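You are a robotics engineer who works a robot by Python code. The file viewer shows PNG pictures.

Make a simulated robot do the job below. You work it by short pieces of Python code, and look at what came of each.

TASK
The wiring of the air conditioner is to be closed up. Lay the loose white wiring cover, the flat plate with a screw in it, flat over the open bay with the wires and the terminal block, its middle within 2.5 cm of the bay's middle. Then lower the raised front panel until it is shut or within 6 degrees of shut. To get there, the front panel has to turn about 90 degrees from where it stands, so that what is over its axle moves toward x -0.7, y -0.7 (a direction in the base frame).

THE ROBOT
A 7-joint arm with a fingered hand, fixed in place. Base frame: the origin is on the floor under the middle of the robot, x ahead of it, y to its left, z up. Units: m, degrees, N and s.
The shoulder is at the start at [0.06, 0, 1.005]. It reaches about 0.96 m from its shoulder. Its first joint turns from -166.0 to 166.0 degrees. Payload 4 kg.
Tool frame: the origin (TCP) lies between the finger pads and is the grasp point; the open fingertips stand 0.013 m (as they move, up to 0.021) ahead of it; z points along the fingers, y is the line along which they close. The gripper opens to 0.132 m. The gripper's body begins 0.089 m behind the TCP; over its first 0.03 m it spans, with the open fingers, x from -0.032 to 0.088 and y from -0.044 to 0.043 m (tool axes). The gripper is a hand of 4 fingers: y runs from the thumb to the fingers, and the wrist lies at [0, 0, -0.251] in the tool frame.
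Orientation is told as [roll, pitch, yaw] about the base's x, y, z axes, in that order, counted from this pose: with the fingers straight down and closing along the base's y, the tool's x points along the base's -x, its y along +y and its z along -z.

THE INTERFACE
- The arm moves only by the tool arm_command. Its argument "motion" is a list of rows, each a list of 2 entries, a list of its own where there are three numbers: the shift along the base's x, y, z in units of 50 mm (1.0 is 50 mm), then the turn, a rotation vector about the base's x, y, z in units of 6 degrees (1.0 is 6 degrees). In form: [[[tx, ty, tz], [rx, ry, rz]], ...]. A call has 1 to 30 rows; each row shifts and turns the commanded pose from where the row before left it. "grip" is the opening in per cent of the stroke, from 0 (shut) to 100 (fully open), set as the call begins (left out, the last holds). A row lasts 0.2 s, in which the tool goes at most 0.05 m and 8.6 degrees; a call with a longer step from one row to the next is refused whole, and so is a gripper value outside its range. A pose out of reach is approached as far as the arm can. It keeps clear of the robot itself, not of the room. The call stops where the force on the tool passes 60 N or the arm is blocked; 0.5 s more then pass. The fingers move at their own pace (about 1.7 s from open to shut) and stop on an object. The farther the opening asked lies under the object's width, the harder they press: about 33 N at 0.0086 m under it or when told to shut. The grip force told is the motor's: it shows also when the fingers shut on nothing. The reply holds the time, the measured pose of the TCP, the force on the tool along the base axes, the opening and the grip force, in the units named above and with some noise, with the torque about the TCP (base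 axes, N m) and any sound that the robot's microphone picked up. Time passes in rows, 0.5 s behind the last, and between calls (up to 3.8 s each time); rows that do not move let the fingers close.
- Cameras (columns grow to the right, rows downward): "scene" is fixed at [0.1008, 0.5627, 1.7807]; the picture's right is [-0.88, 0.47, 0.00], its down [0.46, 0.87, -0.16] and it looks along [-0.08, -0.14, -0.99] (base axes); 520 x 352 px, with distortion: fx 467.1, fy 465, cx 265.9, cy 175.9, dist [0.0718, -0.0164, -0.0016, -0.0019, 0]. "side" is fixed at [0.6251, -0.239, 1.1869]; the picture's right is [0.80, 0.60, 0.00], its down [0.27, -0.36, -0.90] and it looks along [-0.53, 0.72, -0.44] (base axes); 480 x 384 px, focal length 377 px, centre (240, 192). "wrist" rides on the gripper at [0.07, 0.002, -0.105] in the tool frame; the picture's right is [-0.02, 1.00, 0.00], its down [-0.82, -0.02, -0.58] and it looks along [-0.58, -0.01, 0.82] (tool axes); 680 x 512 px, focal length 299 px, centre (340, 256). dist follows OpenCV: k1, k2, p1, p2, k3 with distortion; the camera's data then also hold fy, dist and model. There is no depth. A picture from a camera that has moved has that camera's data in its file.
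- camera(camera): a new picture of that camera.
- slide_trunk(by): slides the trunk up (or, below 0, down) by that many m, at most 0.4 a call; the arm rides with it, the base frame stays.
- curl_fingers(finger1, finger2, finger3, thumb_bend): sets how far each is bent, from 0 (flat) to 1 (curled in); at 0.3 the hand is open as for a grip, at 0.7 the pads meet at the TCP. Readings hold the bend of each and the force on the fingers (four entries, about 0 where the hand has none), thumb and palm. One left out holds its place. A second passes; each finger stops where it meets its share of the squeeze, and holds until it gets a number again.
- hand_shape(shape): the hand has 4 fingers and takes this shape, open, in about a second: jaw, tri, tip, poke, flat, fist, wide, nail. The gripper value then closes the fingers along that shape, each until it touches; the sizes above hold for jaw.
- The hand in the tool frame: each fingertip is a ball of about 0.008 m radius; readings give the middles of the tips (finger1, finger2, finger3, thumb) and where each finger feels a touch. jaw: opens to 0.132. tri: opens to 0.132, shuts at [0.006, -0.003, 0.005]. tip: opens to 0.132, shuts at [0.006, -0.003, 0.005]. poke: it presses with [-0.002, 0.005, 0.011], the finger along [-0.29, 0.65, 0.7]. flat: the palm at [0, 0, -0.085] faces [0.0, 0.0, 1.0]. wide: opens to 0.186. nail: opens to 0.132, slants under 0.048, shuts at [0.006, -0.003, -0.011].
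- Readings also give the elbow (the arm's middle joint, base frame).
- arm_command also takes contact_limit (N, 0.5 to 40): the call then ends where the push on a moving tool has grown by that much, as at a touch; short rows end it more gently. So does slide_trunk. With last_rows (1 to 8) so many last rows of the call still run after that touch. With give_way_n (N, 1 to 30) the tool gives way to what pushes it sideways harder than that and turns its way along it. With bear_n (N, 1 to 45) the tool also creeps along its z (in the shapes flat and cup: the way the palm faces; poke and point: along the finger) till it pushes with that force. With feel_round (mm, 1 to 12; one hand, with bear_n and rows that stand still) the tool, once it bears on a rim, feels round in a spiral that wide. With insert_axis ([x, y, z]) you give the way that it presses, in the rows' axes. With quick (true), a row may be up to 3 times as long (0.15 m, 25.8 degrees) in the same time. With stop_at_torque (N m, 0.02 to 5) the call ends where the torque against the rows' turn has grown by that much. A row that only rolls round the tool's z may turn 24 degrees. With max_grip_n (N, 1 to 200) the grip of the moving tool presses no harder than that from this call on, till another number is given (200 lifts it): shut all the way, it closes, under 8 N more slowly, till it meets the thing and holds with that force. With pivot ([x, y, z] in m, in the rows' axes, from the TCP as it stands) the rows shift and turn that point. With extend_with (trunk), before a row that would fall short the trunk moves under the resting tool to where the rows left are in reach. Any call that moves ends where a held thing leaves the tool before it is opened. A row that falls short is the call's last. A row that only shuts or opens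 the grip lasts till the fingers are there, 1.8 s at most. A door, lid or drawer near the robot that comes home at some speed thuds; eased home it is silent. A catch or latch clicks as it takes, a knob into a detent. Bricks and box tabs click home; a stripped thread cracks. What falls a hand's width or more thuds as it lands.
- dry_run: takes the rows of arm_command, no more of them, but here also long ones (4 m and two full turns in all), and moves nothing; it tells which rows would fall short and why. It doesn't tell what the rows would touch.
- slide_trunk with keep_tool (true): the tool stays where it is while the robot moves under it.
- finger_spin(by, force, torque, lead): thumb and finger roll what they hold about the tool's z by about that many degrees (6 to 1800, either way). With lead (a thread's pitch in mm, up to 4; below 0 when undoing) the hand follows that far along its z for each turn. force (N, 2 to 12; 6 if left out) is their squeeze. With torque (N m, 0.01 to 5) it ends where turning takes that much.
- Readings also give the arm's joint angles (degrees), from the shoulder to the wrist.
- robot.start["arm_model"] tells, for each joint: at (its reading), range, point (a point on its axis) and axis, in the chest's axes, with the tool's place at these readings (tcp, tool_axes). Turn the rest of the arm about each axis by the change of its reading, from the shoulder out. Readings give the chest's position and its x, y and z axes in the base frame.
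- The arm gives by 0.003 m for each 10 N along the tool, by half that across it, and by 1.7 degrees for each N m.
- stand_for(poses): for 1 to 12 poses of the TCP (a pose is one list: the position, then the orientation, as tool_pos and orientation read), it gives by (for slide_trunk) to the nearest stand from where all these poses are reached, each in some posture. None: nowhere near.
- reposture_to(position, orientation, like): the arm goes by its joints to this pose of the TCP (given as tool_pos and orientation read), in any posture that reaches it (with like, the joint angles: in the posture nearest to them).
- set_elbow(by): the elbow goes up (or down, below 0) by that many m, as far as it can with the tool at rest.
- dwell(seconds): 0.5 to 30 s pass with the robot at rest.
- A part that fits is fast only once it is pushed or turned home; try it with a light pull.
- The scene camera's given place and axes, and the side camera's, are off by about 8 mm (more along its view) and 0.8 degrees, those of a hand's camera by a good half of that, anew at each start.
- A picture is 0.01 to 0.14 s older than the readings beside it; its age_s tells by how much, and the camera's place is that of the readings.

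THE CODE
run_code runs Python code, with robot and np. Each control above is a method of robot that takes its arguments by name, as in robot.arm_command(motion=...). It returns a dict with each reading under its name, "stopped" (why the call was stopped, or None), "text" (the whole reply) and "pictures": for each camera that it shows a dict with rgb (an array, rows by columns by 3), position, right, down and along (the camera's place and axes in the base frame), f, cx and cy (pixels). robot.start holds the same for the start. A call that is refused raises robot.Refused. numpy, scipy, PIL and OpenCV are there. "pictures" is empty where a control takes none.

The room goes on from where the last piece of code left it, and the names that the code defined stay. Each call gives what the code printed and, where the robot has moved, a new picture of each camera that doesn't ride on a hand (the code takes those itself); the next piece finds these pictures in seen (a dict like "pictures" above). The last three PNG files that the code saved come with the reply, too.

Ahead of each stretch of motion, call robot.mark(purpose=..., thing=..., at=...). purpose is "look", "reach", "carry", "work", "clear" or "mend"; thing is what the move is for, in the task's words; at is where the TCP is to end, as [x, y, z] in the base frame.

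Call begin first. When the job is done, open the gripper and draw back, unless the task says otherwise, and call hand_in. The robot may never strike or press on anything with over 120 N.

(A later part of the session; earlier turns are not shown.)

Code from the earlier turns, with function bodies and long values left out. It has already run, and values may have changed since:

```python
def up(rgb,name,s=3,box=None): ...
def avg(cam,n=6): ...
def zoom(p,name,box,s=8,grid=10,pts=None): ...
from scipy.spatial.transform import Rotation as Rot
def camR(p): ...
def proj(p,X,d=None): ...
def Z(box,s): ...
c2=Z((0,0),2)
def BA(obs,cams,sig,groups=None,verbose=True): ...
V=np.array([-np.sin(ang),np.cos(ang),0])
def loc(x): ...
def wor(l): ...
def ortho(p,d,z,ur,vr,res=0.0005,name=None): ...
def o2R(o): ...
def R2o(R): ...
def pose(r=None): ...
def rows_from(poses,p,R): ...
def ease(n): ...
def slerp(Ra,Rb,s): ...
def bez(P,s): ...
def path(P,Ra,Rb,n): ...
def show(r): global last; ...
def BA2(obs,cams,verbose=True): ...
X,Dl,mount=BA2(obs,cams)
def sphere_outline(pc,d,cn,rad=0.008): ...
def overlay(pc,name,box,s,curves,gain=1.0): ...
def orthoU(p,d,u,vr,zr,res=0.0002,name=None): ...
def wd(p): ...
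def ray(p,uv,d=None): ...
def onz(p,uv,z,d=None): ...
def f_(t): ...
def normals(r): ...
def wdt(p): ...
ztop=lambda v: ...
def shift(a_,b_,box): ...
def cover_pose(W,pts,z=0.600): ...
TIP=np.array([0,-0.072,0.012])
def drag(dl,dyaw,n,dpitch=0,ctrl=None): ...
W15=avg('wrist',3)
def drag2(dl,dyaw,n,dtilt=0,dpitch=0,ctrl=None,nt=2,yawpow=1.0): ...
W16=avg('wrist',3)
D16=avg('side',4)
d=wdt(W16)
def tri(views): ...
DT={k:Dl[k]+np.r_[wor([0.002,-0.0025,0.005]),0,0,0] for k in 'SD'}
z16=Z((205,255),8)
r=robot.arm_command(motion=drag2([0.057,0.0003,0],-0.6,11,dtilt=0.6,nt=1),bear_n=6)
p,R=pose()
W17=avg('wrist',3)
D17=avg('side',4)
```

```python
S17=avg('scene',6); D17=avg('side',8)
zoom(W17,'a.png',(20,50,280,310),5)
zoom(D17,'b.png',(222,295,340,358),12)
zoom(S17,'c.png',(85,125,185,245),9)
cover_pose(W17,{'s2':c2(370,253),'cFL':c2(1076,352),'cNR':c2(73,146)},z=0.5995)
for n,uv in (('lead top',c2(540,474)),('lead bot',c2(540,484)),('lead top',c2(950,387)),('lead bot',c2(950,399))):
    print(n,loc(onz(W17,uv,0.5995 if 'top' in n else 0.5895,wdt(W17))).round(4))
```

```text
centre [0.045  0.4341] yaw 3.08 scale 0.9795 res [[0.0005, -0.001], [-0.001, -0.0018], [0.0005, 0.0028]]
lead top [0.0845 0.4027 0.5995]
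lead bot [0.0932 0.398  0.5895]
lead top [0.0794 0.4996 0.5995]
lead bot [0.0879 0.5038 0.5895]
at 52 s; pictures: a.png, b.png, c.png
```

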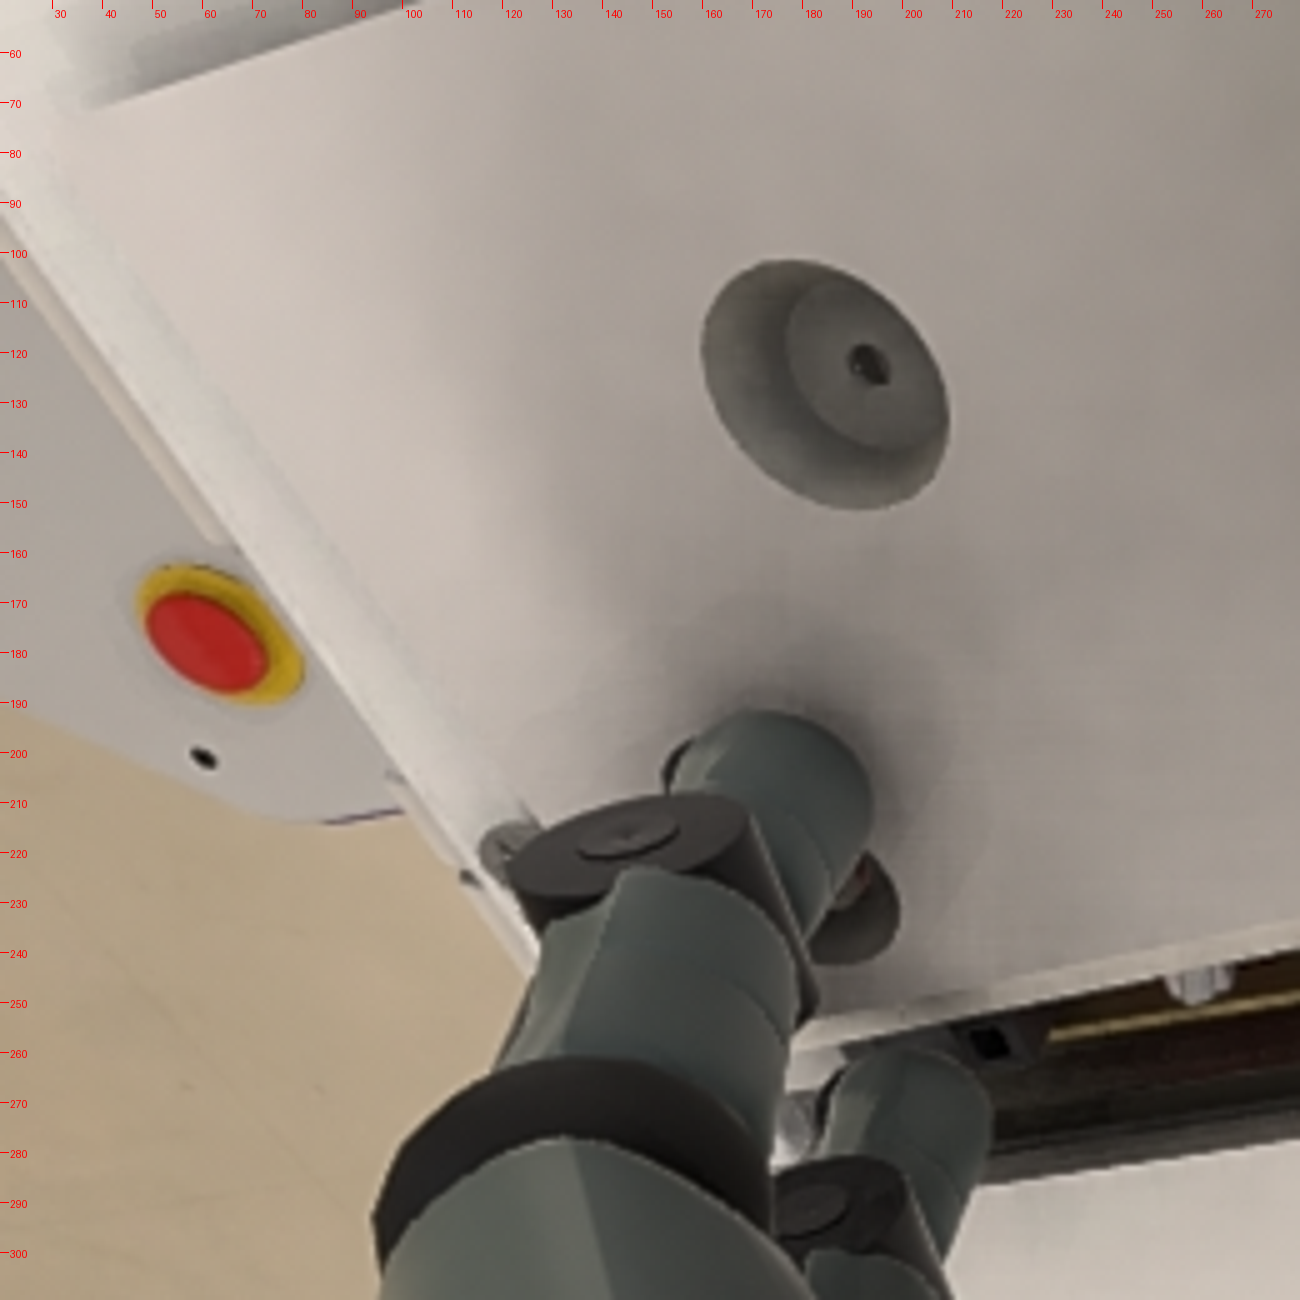

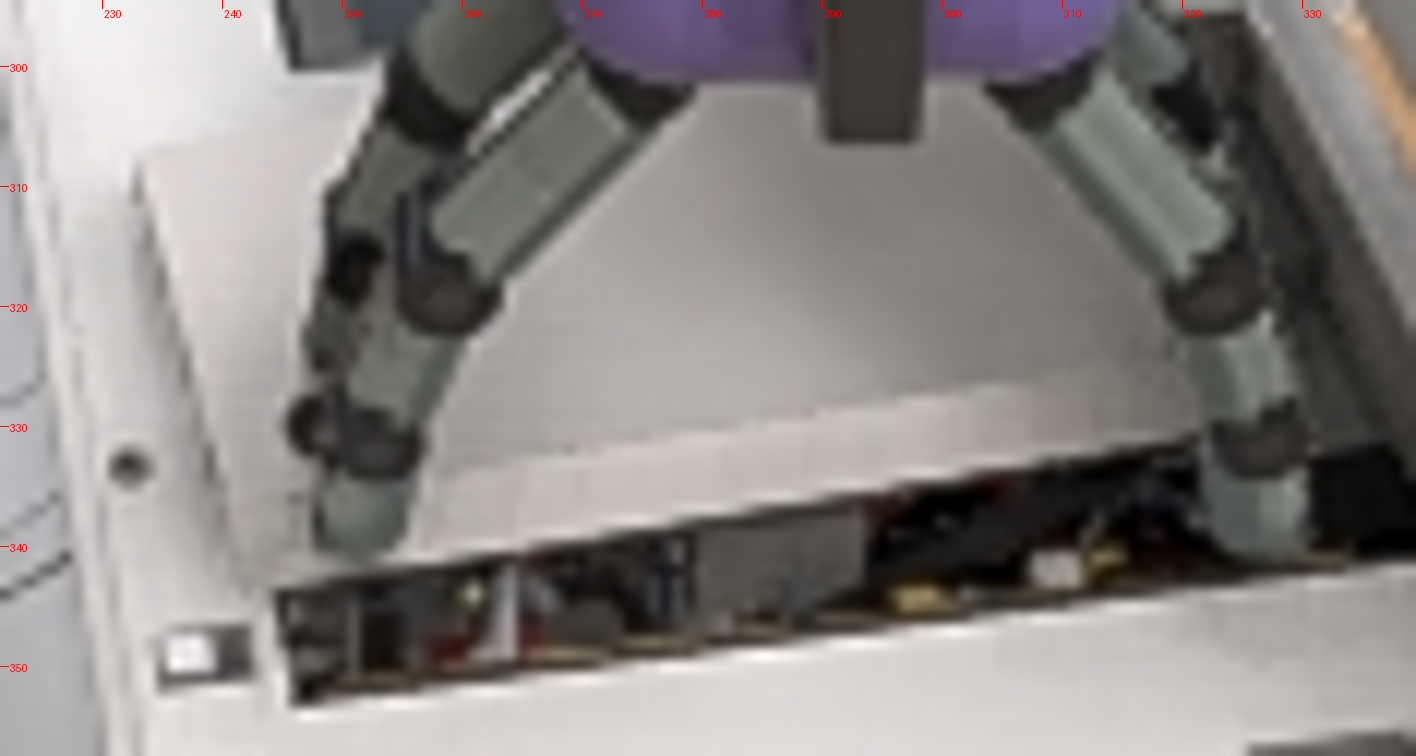

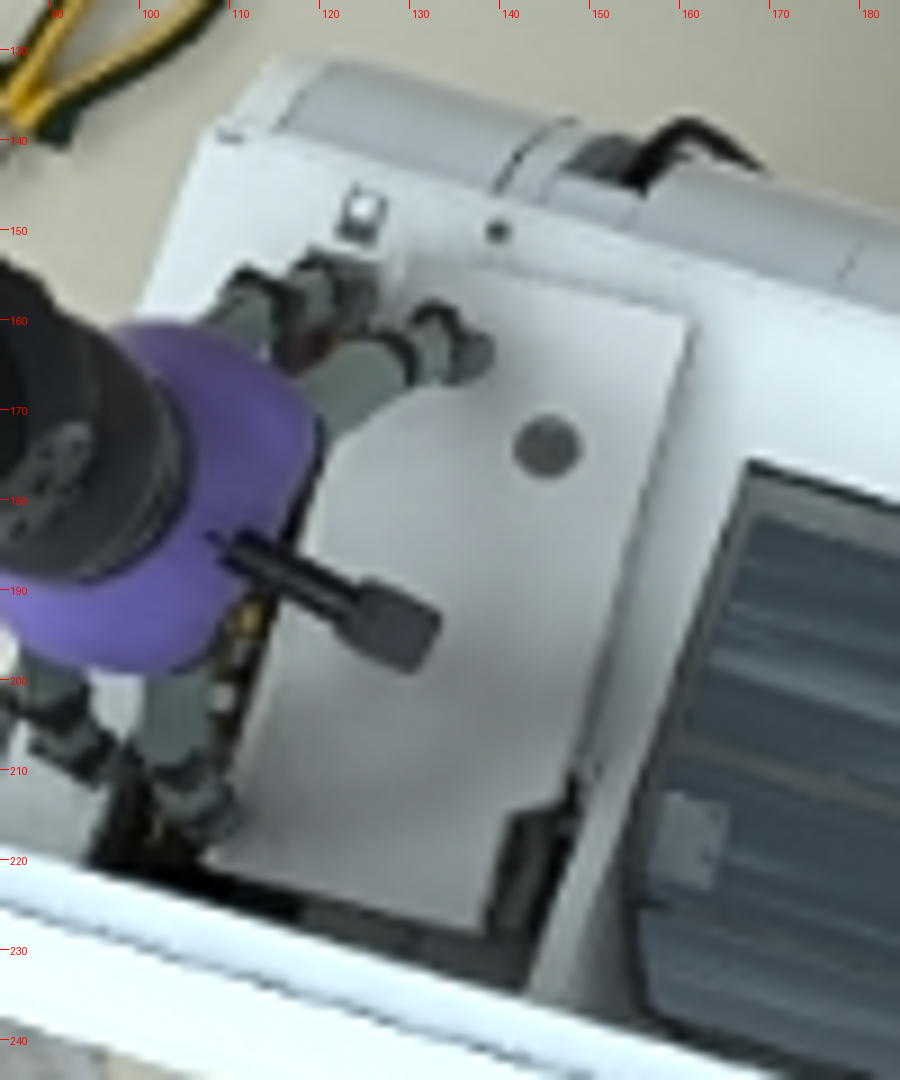

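```python
def edge_tri(pa,da,uvs_a,pb,db,uvs_b,vs):
    def plane(p_,d_,uvs):
        c0,n1=ray(p_,uvs[0],d_); _,n2=ray(p_,uvs[1],d_); n=np.cross(n1,n2); n/=np.linalg.norm(n); return n,n@c0
    n1,k1=plane(pa,da,uvs_a); n2,k2=plane(pb,db,uvs_b)
    return [loc(np.linalg.solve(np.array([n1,n2,V]),[k1,k2,v])).round(4).tolist() for v in vs]
zb=Z((222,295),12)
print('cover lead edge',edge_tri(W17,wdt(W17),[c2(540,484),c2(950,399)],D17,DT['D'],[zb(275,592),zb(1195,437)],[0.35,0.52]))
print('outer rim',edge_tri(W17,wdt(W17),[c2(436,574),c2(1000,490)],D17,DT['D'],[zb(296,707),zb(1400,563)],[0.35,0.52]))
print('prev cover lead edge',edge_tri(W16,wdt(W16),[c2(440,573),c2(1000,474)],D16,DT['D'],[z16(297,610),z16(870,521)],[0.35,0.52]))
print('prev outer rim',edge_tri(W16,wdt(W16),[c2(471,689),c2(958,637)],D16,DT['D'],[z16(330,790),z16(1140,686)],[0.35,0.52]))
ortho(S17,DT['S'],0.595,(-0.04,0.17),(0.30,0.58),0.0003,'a.png')
```

```text
cover lead edge [[0.0964, 0.35, 0.5881], [0.0875, 0.52, 0.5887]]
outer rim [[0.1191, 0.35, 0.588], [0.1185, 0.52, 0.5884]]
prev cover lead edge [[0.0643, 0.35, 0.5897], [0.0551, 0.52, 0.5885]]
prev outer rim [[0.1186, 0.35, 0.5879], [0.1182, 0.52, 0.5882]]
at 52 s; pictures: a.png
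```

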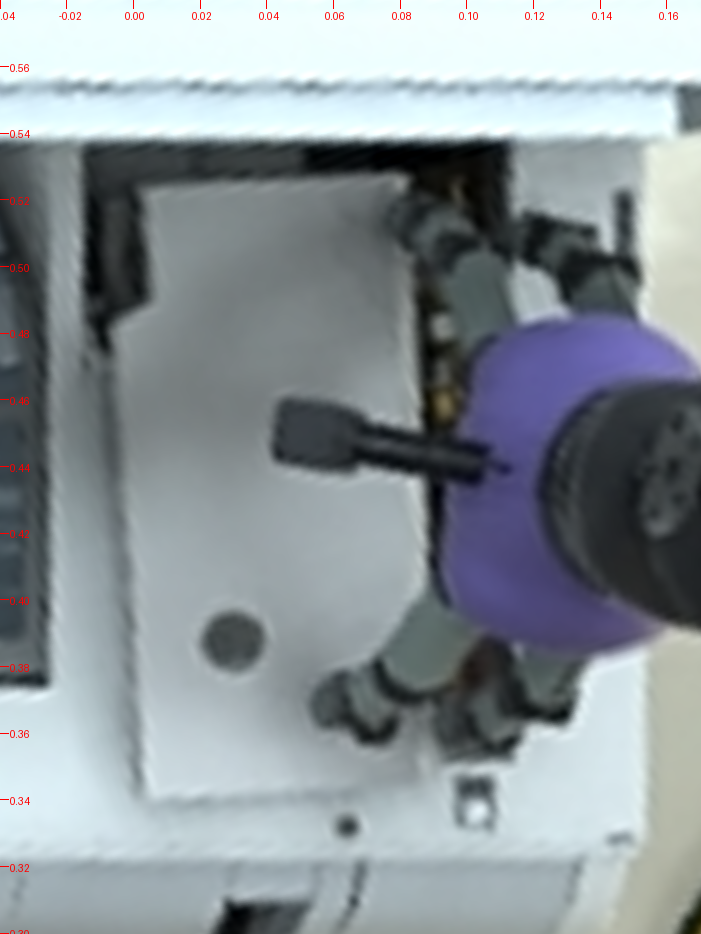

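```python
robot.mark(purpose='mend',thing='white wiring cover',at=wor([0.039,0.4337,0.605]).round(4).tolist())
p,R=pose()
R1=Rot.from_rotvec([0,0,np.radians(-41.75+53.8)]).as_matrix()@R
tgt=wor([0.038,0.4337,0.6105])
a1=p+np.array([0,0,0.006])
ps=[(a1,R)]+path([a1,a1+wor([-0.015,0,0.004]),tgt+np.array([0,0,0.008]),tgt],R,R1,7)
r=robot.arm_command(motion=rows_from(ps,p,R),grip=80.5); show(r)
p,R=pose(); print([loc(p+R@np.array(t)).round(4).tolist() for t in r['fingertips']])
W18=avg('wrist',3); up(W18['rgb'],'wrist.png',2)
D18=avg('side',4); zoom(D18,'b.png',(205,255,365,384),8)
```

```text
stopped None t 54.3 loc [0.0397 0.4327 0.608 ] pos [0.3331, 0.279, 0.608] ori [0.4, -0.5, -41.2]
 F [0.1, 0.3, 1.3] Floc [-0.1  0.3  1.3] T [-0.02, 0.02, -0.02] w 0.1493 gf 0.1 ff [0.0, 0.0, 0.2, 0.1, 0.4, 0.1]
 tips [[0.0176, 0.0822, 0.0], [-0.0181, 0.0824, 0.0004], [-0.018, -0.0834, -0.0001], [0.0192, -0.0828, -0.0004]] q [-46.8, 55.0, -1.2, 120.1, 6.6, 4.5, -9.3] elbow [0.2832, 0.2359, 1.1871]
[[0.0169, 0.5136, 0.6084], [0.0526, 0.5161, 0.6083], [0.0629, 0.3506, 0.6077], [0.0257, 0.3488, 0.6077]]
at 54 s; pictures: scene, side, wrist.png, b.png
```

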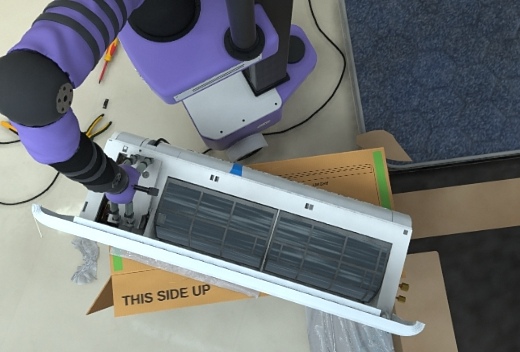

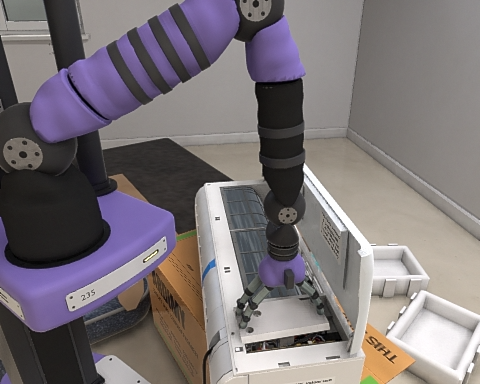

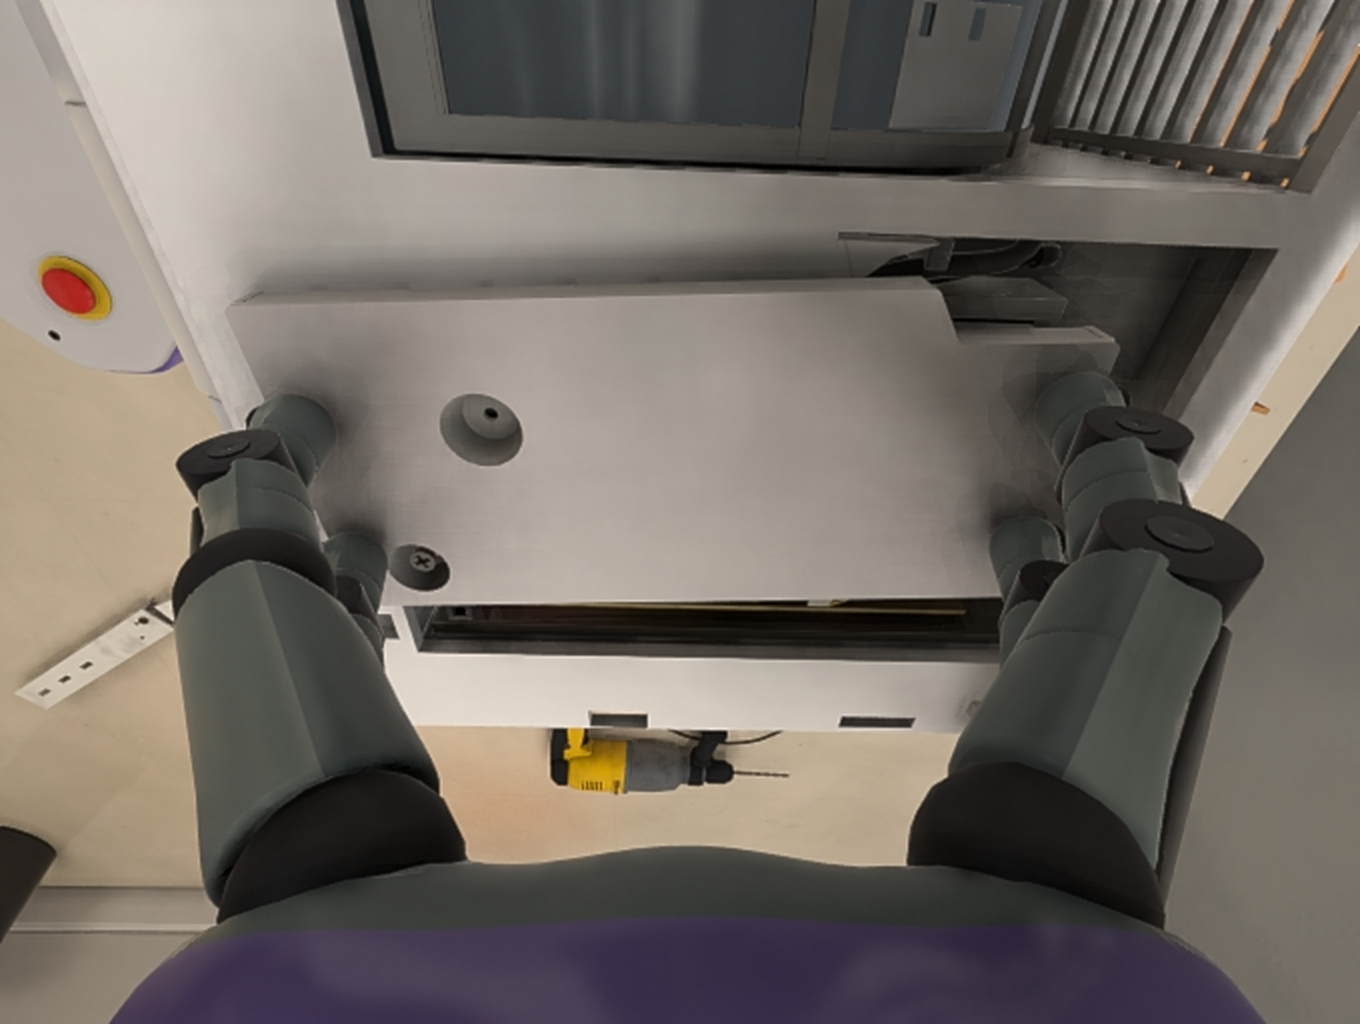

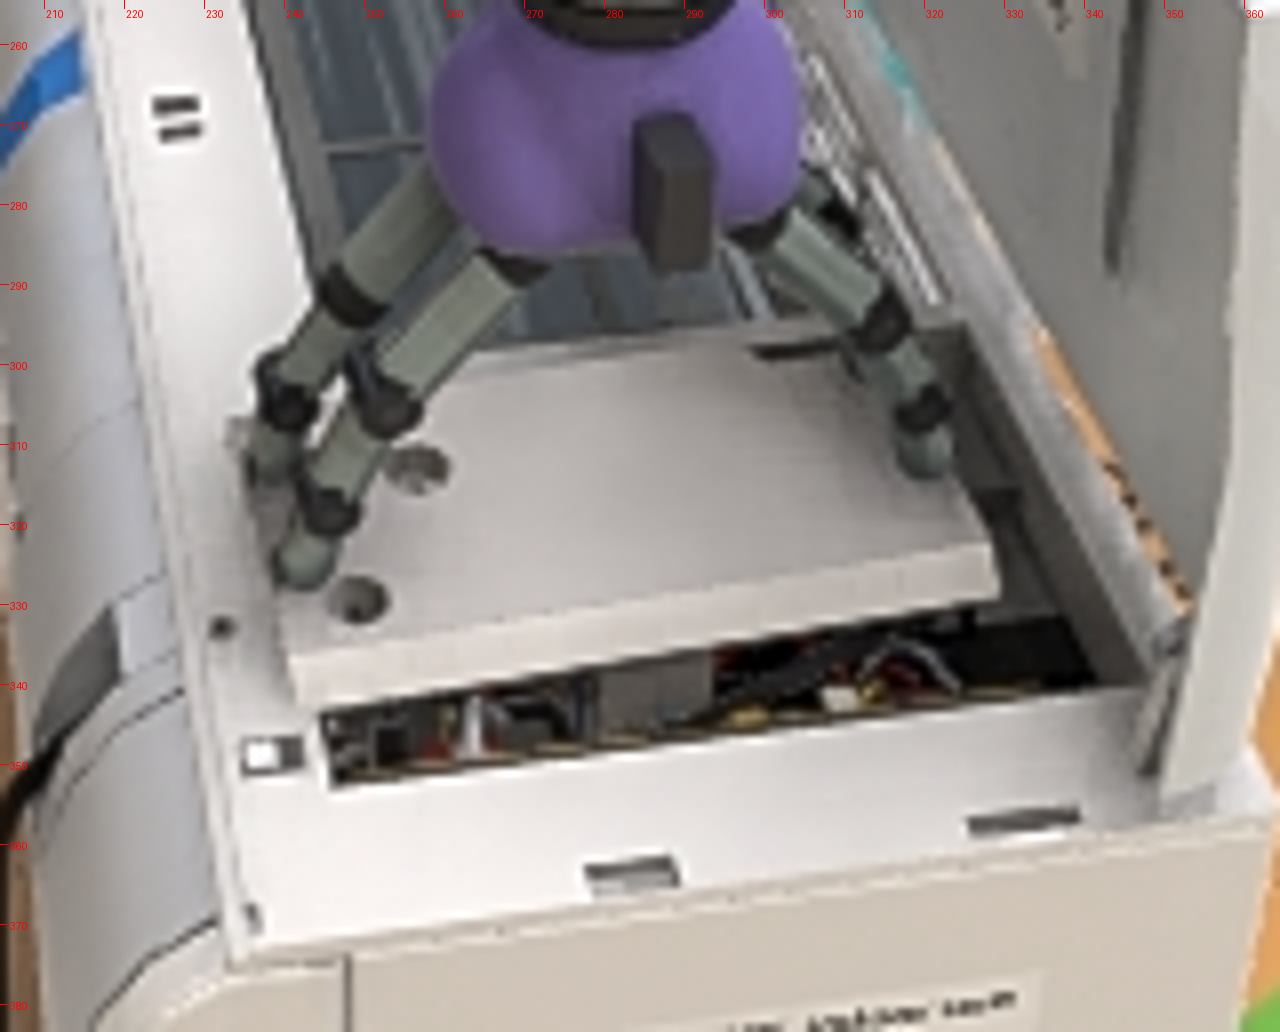

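```python
TIP=np.array([0,-0.083,0.008])
robot.mark(purpose='carry',thing='white wiring cover',at=wor([0.069,0.436,0.607]).round(4).tolist())
cover_pose(W18,{'cNR':c2(224,306),'cFR':c2(1120,343),'n1':c2(940,289),'n2':c2(959,343),'s2':c2(481,429),'s1':c2(420,568)},z=0.5995)
r=robot.arm_command(motion=drag2([0.0275,0.0,0],0,8,dtilt=0.55,nt=3),bear_n=6); show(r); print(r['text'])
p,R=pose(); print([loc(p+R@np.array(t)).round(4).tolist() for t in r['fingertips']])
W19=avg('wrist',3); up(W19['rgb'],'wrist.png',2)
D19=avg('side',4); zoom(D19,'b.png',(205,255,365,384),8)
ortho(W19,wdt(W19),0.588,(-0.04,0.17),(0.30,0.58),0.0003,'a.png')
```

```text
centre [0.0467 0.4315] yaw 3.02 scale 0.9955 res [[0.0001, 0.0005], [0.0002, -0.0005], [0.0001, 0.0003], [-0.0001, -0.0007], [-0.0002, 0.0001], [-0.0, 0.0002]]
stopped None t 57.2 loc [0.068  0.4344 0.6081] pos [0.3544, 0.2602, 0.6081] ori [0.5, -0.5, -41.4]
 F [0.6, 0.8, 5.0] Floc [-0.1  1.   5. ] T [-0.22, 0.19, 0.03] w 0.1464 gf 0.6 ff [0.2, 0.1, 2.9, 0.1, 1.5, 0.1]
 tips [[0.0177, 0.0801, 0.0007], [-0.0181, 0.0797, 0.0013], [-0.0176, -0.081, 0.0009], [0.0177, -0.082, 0.0016]] q [-42.8, 55.0, -1.0, 120.1, 4.9, 4.3, -11.2] elbow [0.2996, 0.2195, 1.1884]
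time_s: 57.2
tool_pos: [0.3544, 0.2602, 0.6081]
orientation: [0.5, -0.5, -41.4]
wrist_force: [0.6, 0.8, 5.0]
torque: [-0.22, 0.19, 0.03]
width: 0.1464
gripper_force: 0.6
shape: wide
bend: [0.25, 0.25, 0.25, 0.17]
finger forces: [0.2, 0.1, 2.9, 0.1, 1.5, 0.1]
fingertips: [[0.0177, 0.0801, 0.0007], [-0.0181, 0.0797, 0.0013], [-0.0176, -0.081, 0.0009], [0.0177, -0.082, 0.0016]]
touch: [-, -, [-0.018, -0.0815, 0.0072], [0.018, -0.0815, 0.0068]]
joint angles: [-42.8, 55.0, -1.0, 120.1, 4.9, 4.3, -11.2]
elbow: [0.2996, 0.2195, 1.1884]
joints allow a turn about the tool's z of: [250.0, -240.0]
trunk travel left (down, up): [-0.45, 0.14]
chest position: [-0.0001, -0.0011, 1.004]
chest axes: [[1.0, 0.0, -0.0001], [0.0, 1.0, -0.0001], [0.0001, 0.0001, 1.0]]
[[0.0456, 0.5133, 0.6079], [0.0814, 0.515, 0.6077], [0.0904, 0.3546, 0.6066], [0.0553, 0.3515, 0.6056]]
at 58 s; pictures: scene, side, wrist.png, b.png, a.png
```

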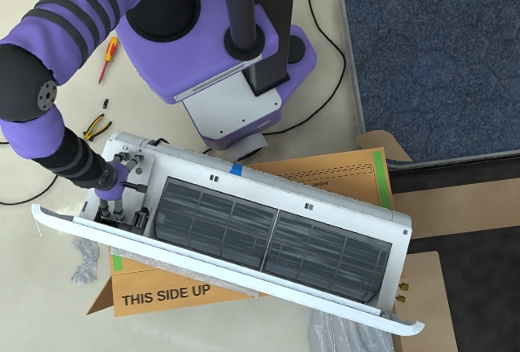

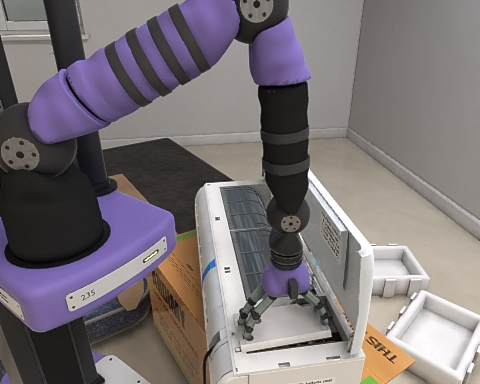

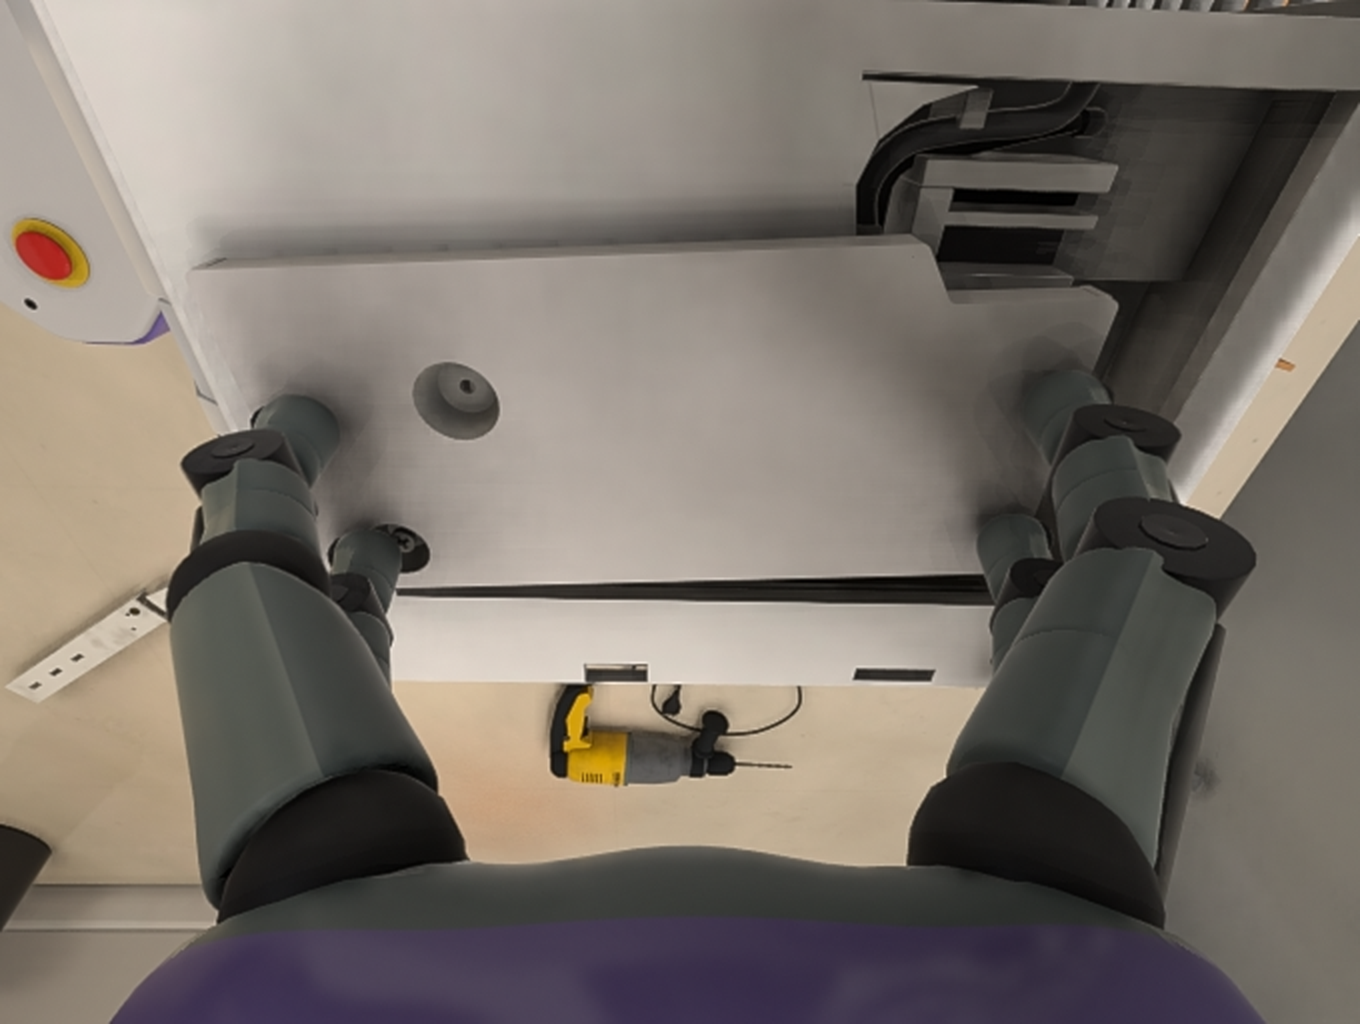

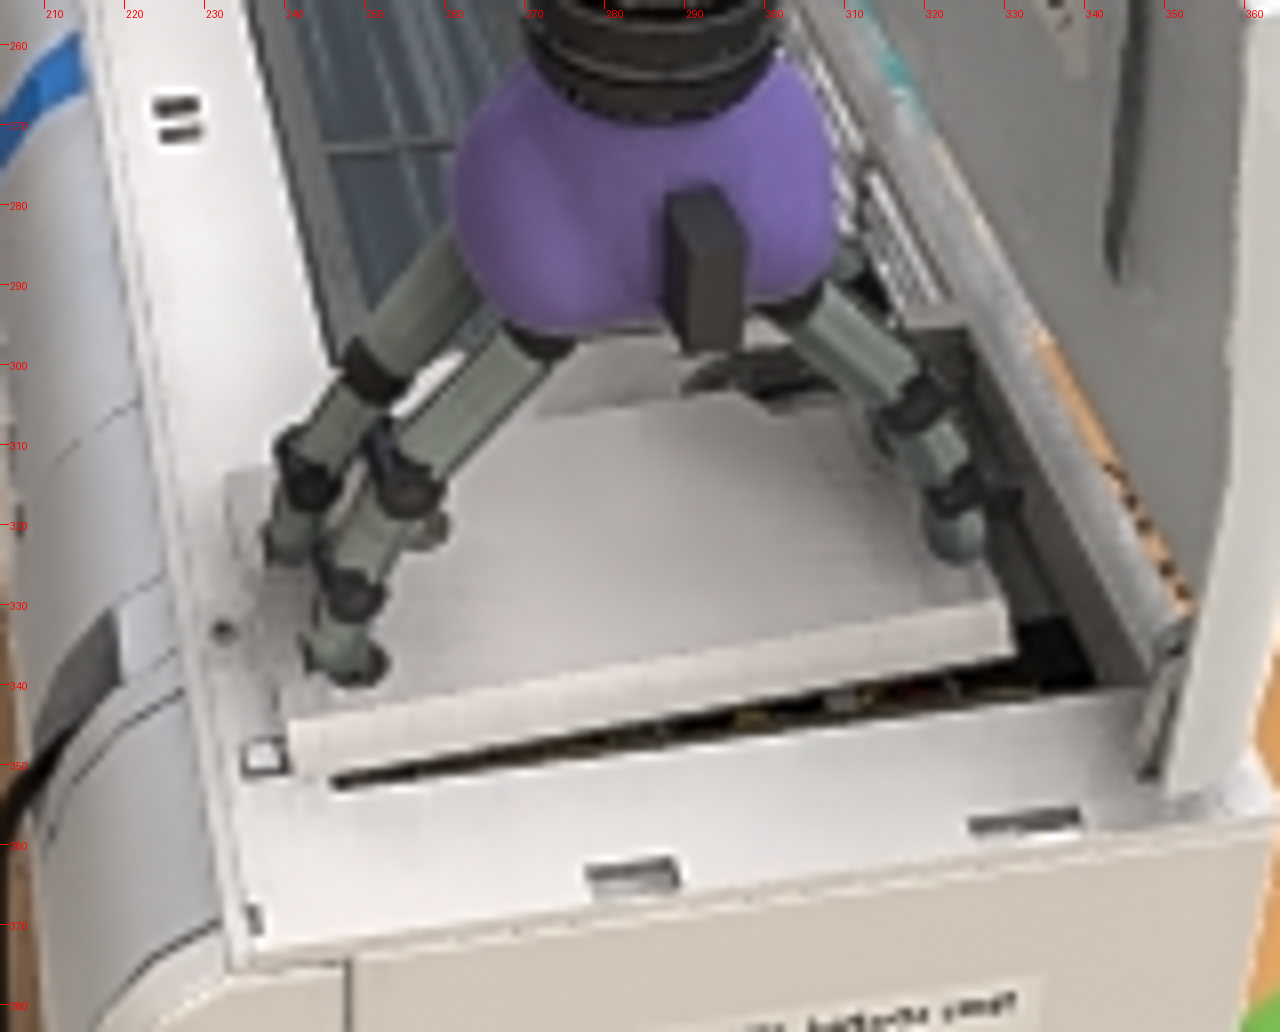

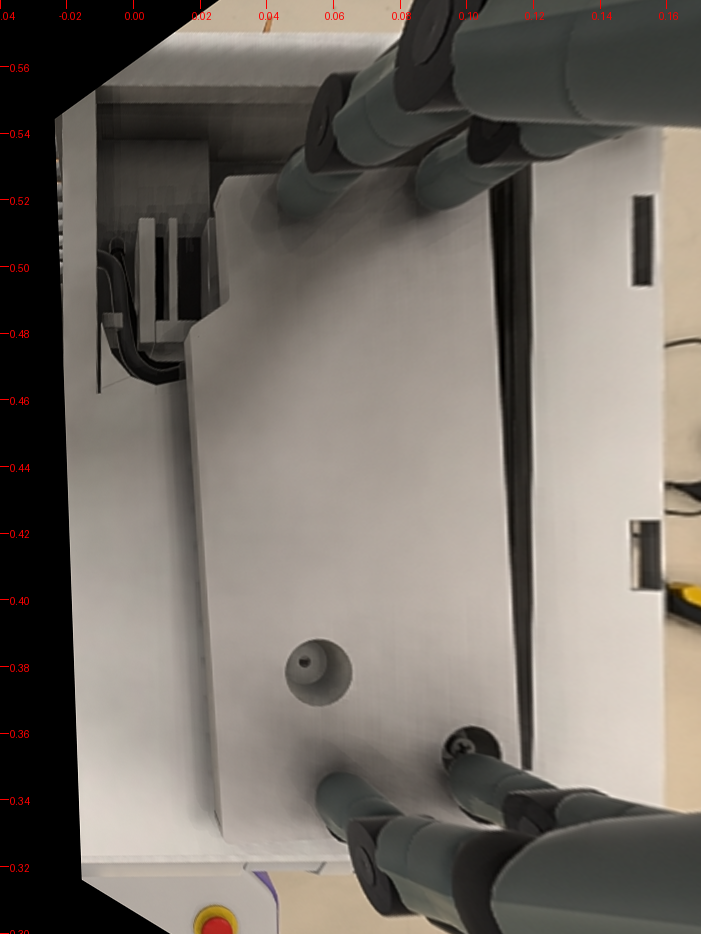

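```python
cover_pose(W19,{'cNR':c2(184,271),'cFR':c2(1121,305),'n1':c2(930,247),'n2':c2(951,304),'s2':c2(456,401)},z=0.5995)
TIP=np.array([0.018,-0.082,0.008])
r=robot.arm_command(motion=drag2([0.0085,0.003,0],0,4,dtilt=-0.3,dpitch=-3.5,nt=3),bear_n=4.5); show(r); print(r['text'])
p,R=pose(); print([loc(p+R@np.array(t)).round(4).tolist() for t in r['fingertips']])
W20=avg('wrist',3); up(W20['rgb'],'wrist.png',2)
D20=avg('side',4); zoom(D20,'b.png',(205,255,365,384),8)
ortho(W20,wdt(W20),0.588,(-0.04,0.17),(0.30,0.58),0.0003,'a.png')
```

```text
centre [0.065  0.4295] yaw 3.19 scale 0.9961 res [[0.0002, 0.0005], [0.0003, -0.0], [0.0001, 0.0002], [-0.0004, -0.0008], [-0.0002, 0.0001]]
stopped None t 59.8 loc [0.0746 0.4371 0.6085] pos [0.361, 0.2575, 0.6085] ori [0.5, -3.6, -41.4]
 F [-0.4, 0.7, 3.7] Floc [-0.8  0.2  3.7] T [-0.09, 0.23, -0.04] w 0.1487 gf 0.7 ff [0.9, 0.0, 0.1, 0.0, 3.2, 0.1]
 tips [[0.018, 0.0815, 0.0015], [-0.0185, 0.081, 0.0011], [-0.0187, -0.0803, 0.0014], [0.019, -0.0836, 0.0]] q [-47.0, 55.3, -4.9, 119.8, 5.5, 4.1, -9.9] elbow [0.2852, 0.2349, 1.1829]
time_s: 59.8
tool_pos: [0.361, 0.2575, 0.6085]
orientation: [0.5, -3.6, -41.4]
wrist_force: [-0.4, 0.7, 3.7]
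torque: [-0.09, 0.23, -0.04]
width: 0.1487
gripper_force: 0.7
shape: wide
bend: [0.23, 0.24, 0.24, 0.18]
finger forces: [0.9, 0.0, 0.1, 0.0, 3.2, 0.1]
fingertips: [[0.018, 0.0815, 0.0015], [-0.0185, 0.081, 0.0011], [-0.0187, -0.0803, 0.0014], [0.019, -0.0836, 0.0]]
touch: [[0.0189, 0.0807, 0.0078], -, -, [0.0196, -0.0857, 0.0057]]
joint angles: [-47.0, 55.3, -4.9, 119.8, 5.5, 4.1, -9.9]
elbow: [0.2852, 0.2349, 1.1829]
joints allow a turn about the tool's z of: [250.0, -240.0]
trunk travel left (down, up): [-0.45, 0.14]
chest position: [-0.0002, -0.0011, 1.004]
chest axes: [[1.0, 0.0001, 0.0], [-0.0001, 1.0, 0.0], [0.0, 0.0, 1.0]]
[[0.0519, 0.5174, 0.6066], [0.0883, 0.5191, 0.6093], [0.0982, 0.3581, 0.6076], [0.0607, 0.3525, 0.6066]]
at 60 s; pictures: scene, side, wrist.png, b.png, a.png
```

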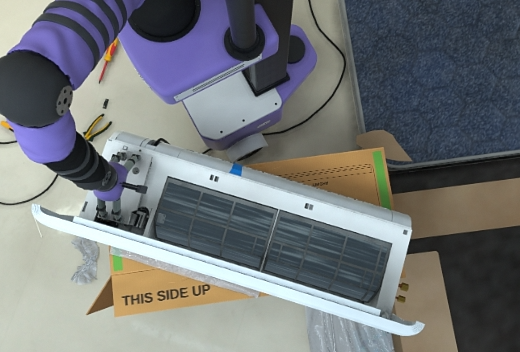

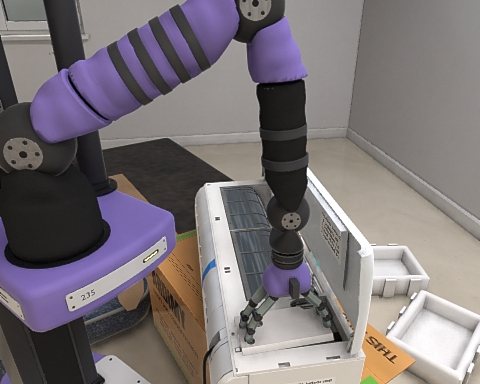

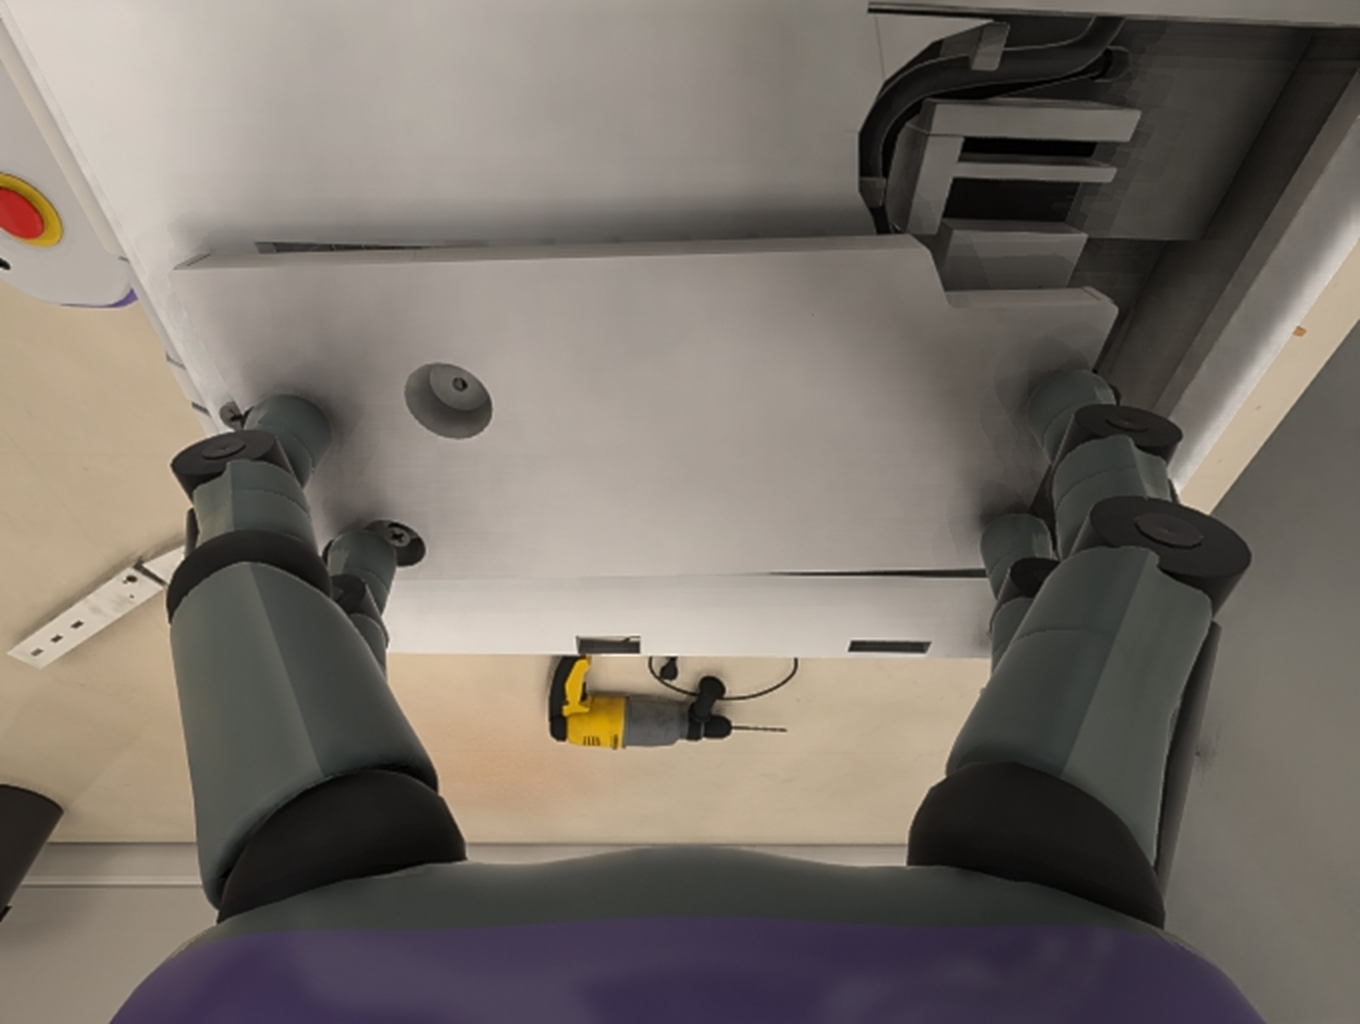

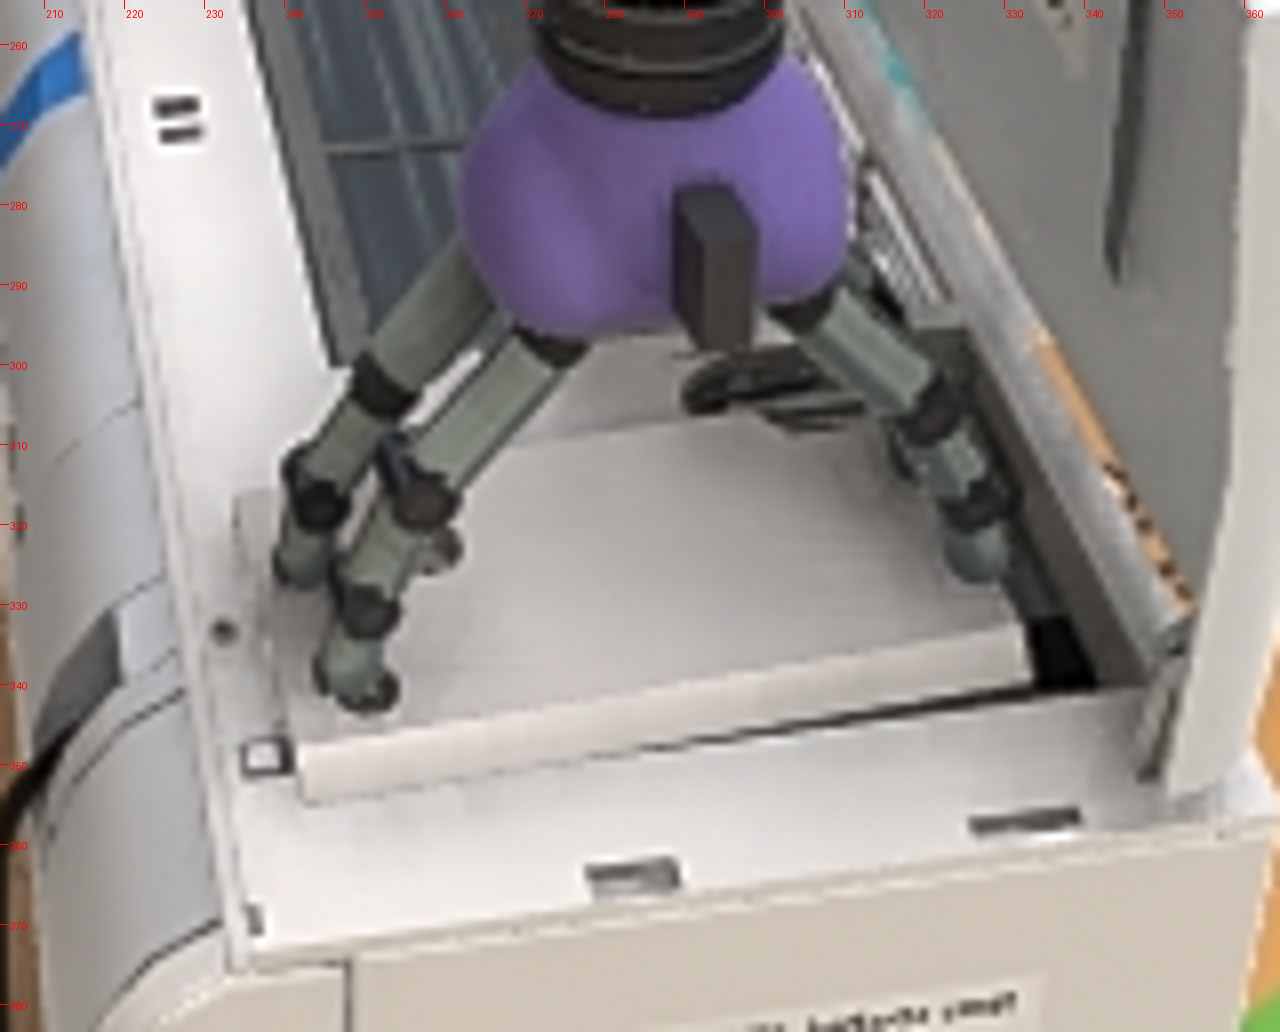

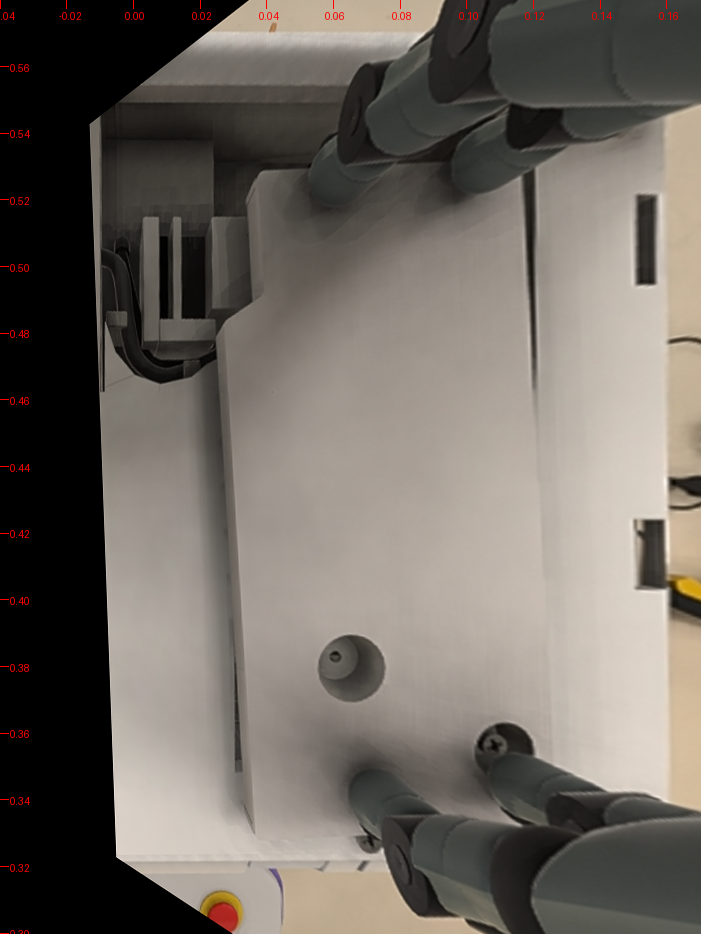

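```python
cc,th=cover_pose(W20,{'cNR':c2(168,270),'cFR':c2(1122,307),'n1':c2(929,249),'n2':c2(948,306),'s2':c2(448,400)},z=0.599)
d=wdt(W20)
zoom(W20,'a.png',(70,100,260,160),8); zoom(W20,'b.png',(330,265,520,305),8)
for n,uv in (('bay near -u corner',c2(255,241)),('-u rim meets cover',c2(430,246)),('+u rim',c2(985,578)),('lead edge far',c2(985,569)),('lead meets rim',c2(740,573)),('trail bottom far',c2(905,233)),('trail bottom near',c2(210,254)),('bay far -u',c2(1355,28))):
    print(n,loc(onz(W20,uv,0.588,d)).round(4))
```

```text
centre [0.0742 0.4309] yaw 3.05 scale 0.9978 res [[0.0002, 0.0004], [0.0002, 0.0002], [0.0001, 0.0003], [-0.0004, -0.0009], [-0.0001, -0.0001]]
bay near -u corner [0.0302 0.3487 0.588 ]
-u rim meets cover [0.03   0.3831 0.588 ]
+u rim [0.1204 0.529  0.588 ]
lead edge far [0.1166 0.5276 0.588 ]
lead meets rim [0.1201 0.4544 0.588 ]
trail bottom far [0.0244 0.478  0.588 ]
trail bottom near [0.033  0.3387 0.588 ]
bay far -u [-0.0098  0.5447  0.588 ]
at 60 s; pictures: a.png, b.png
```

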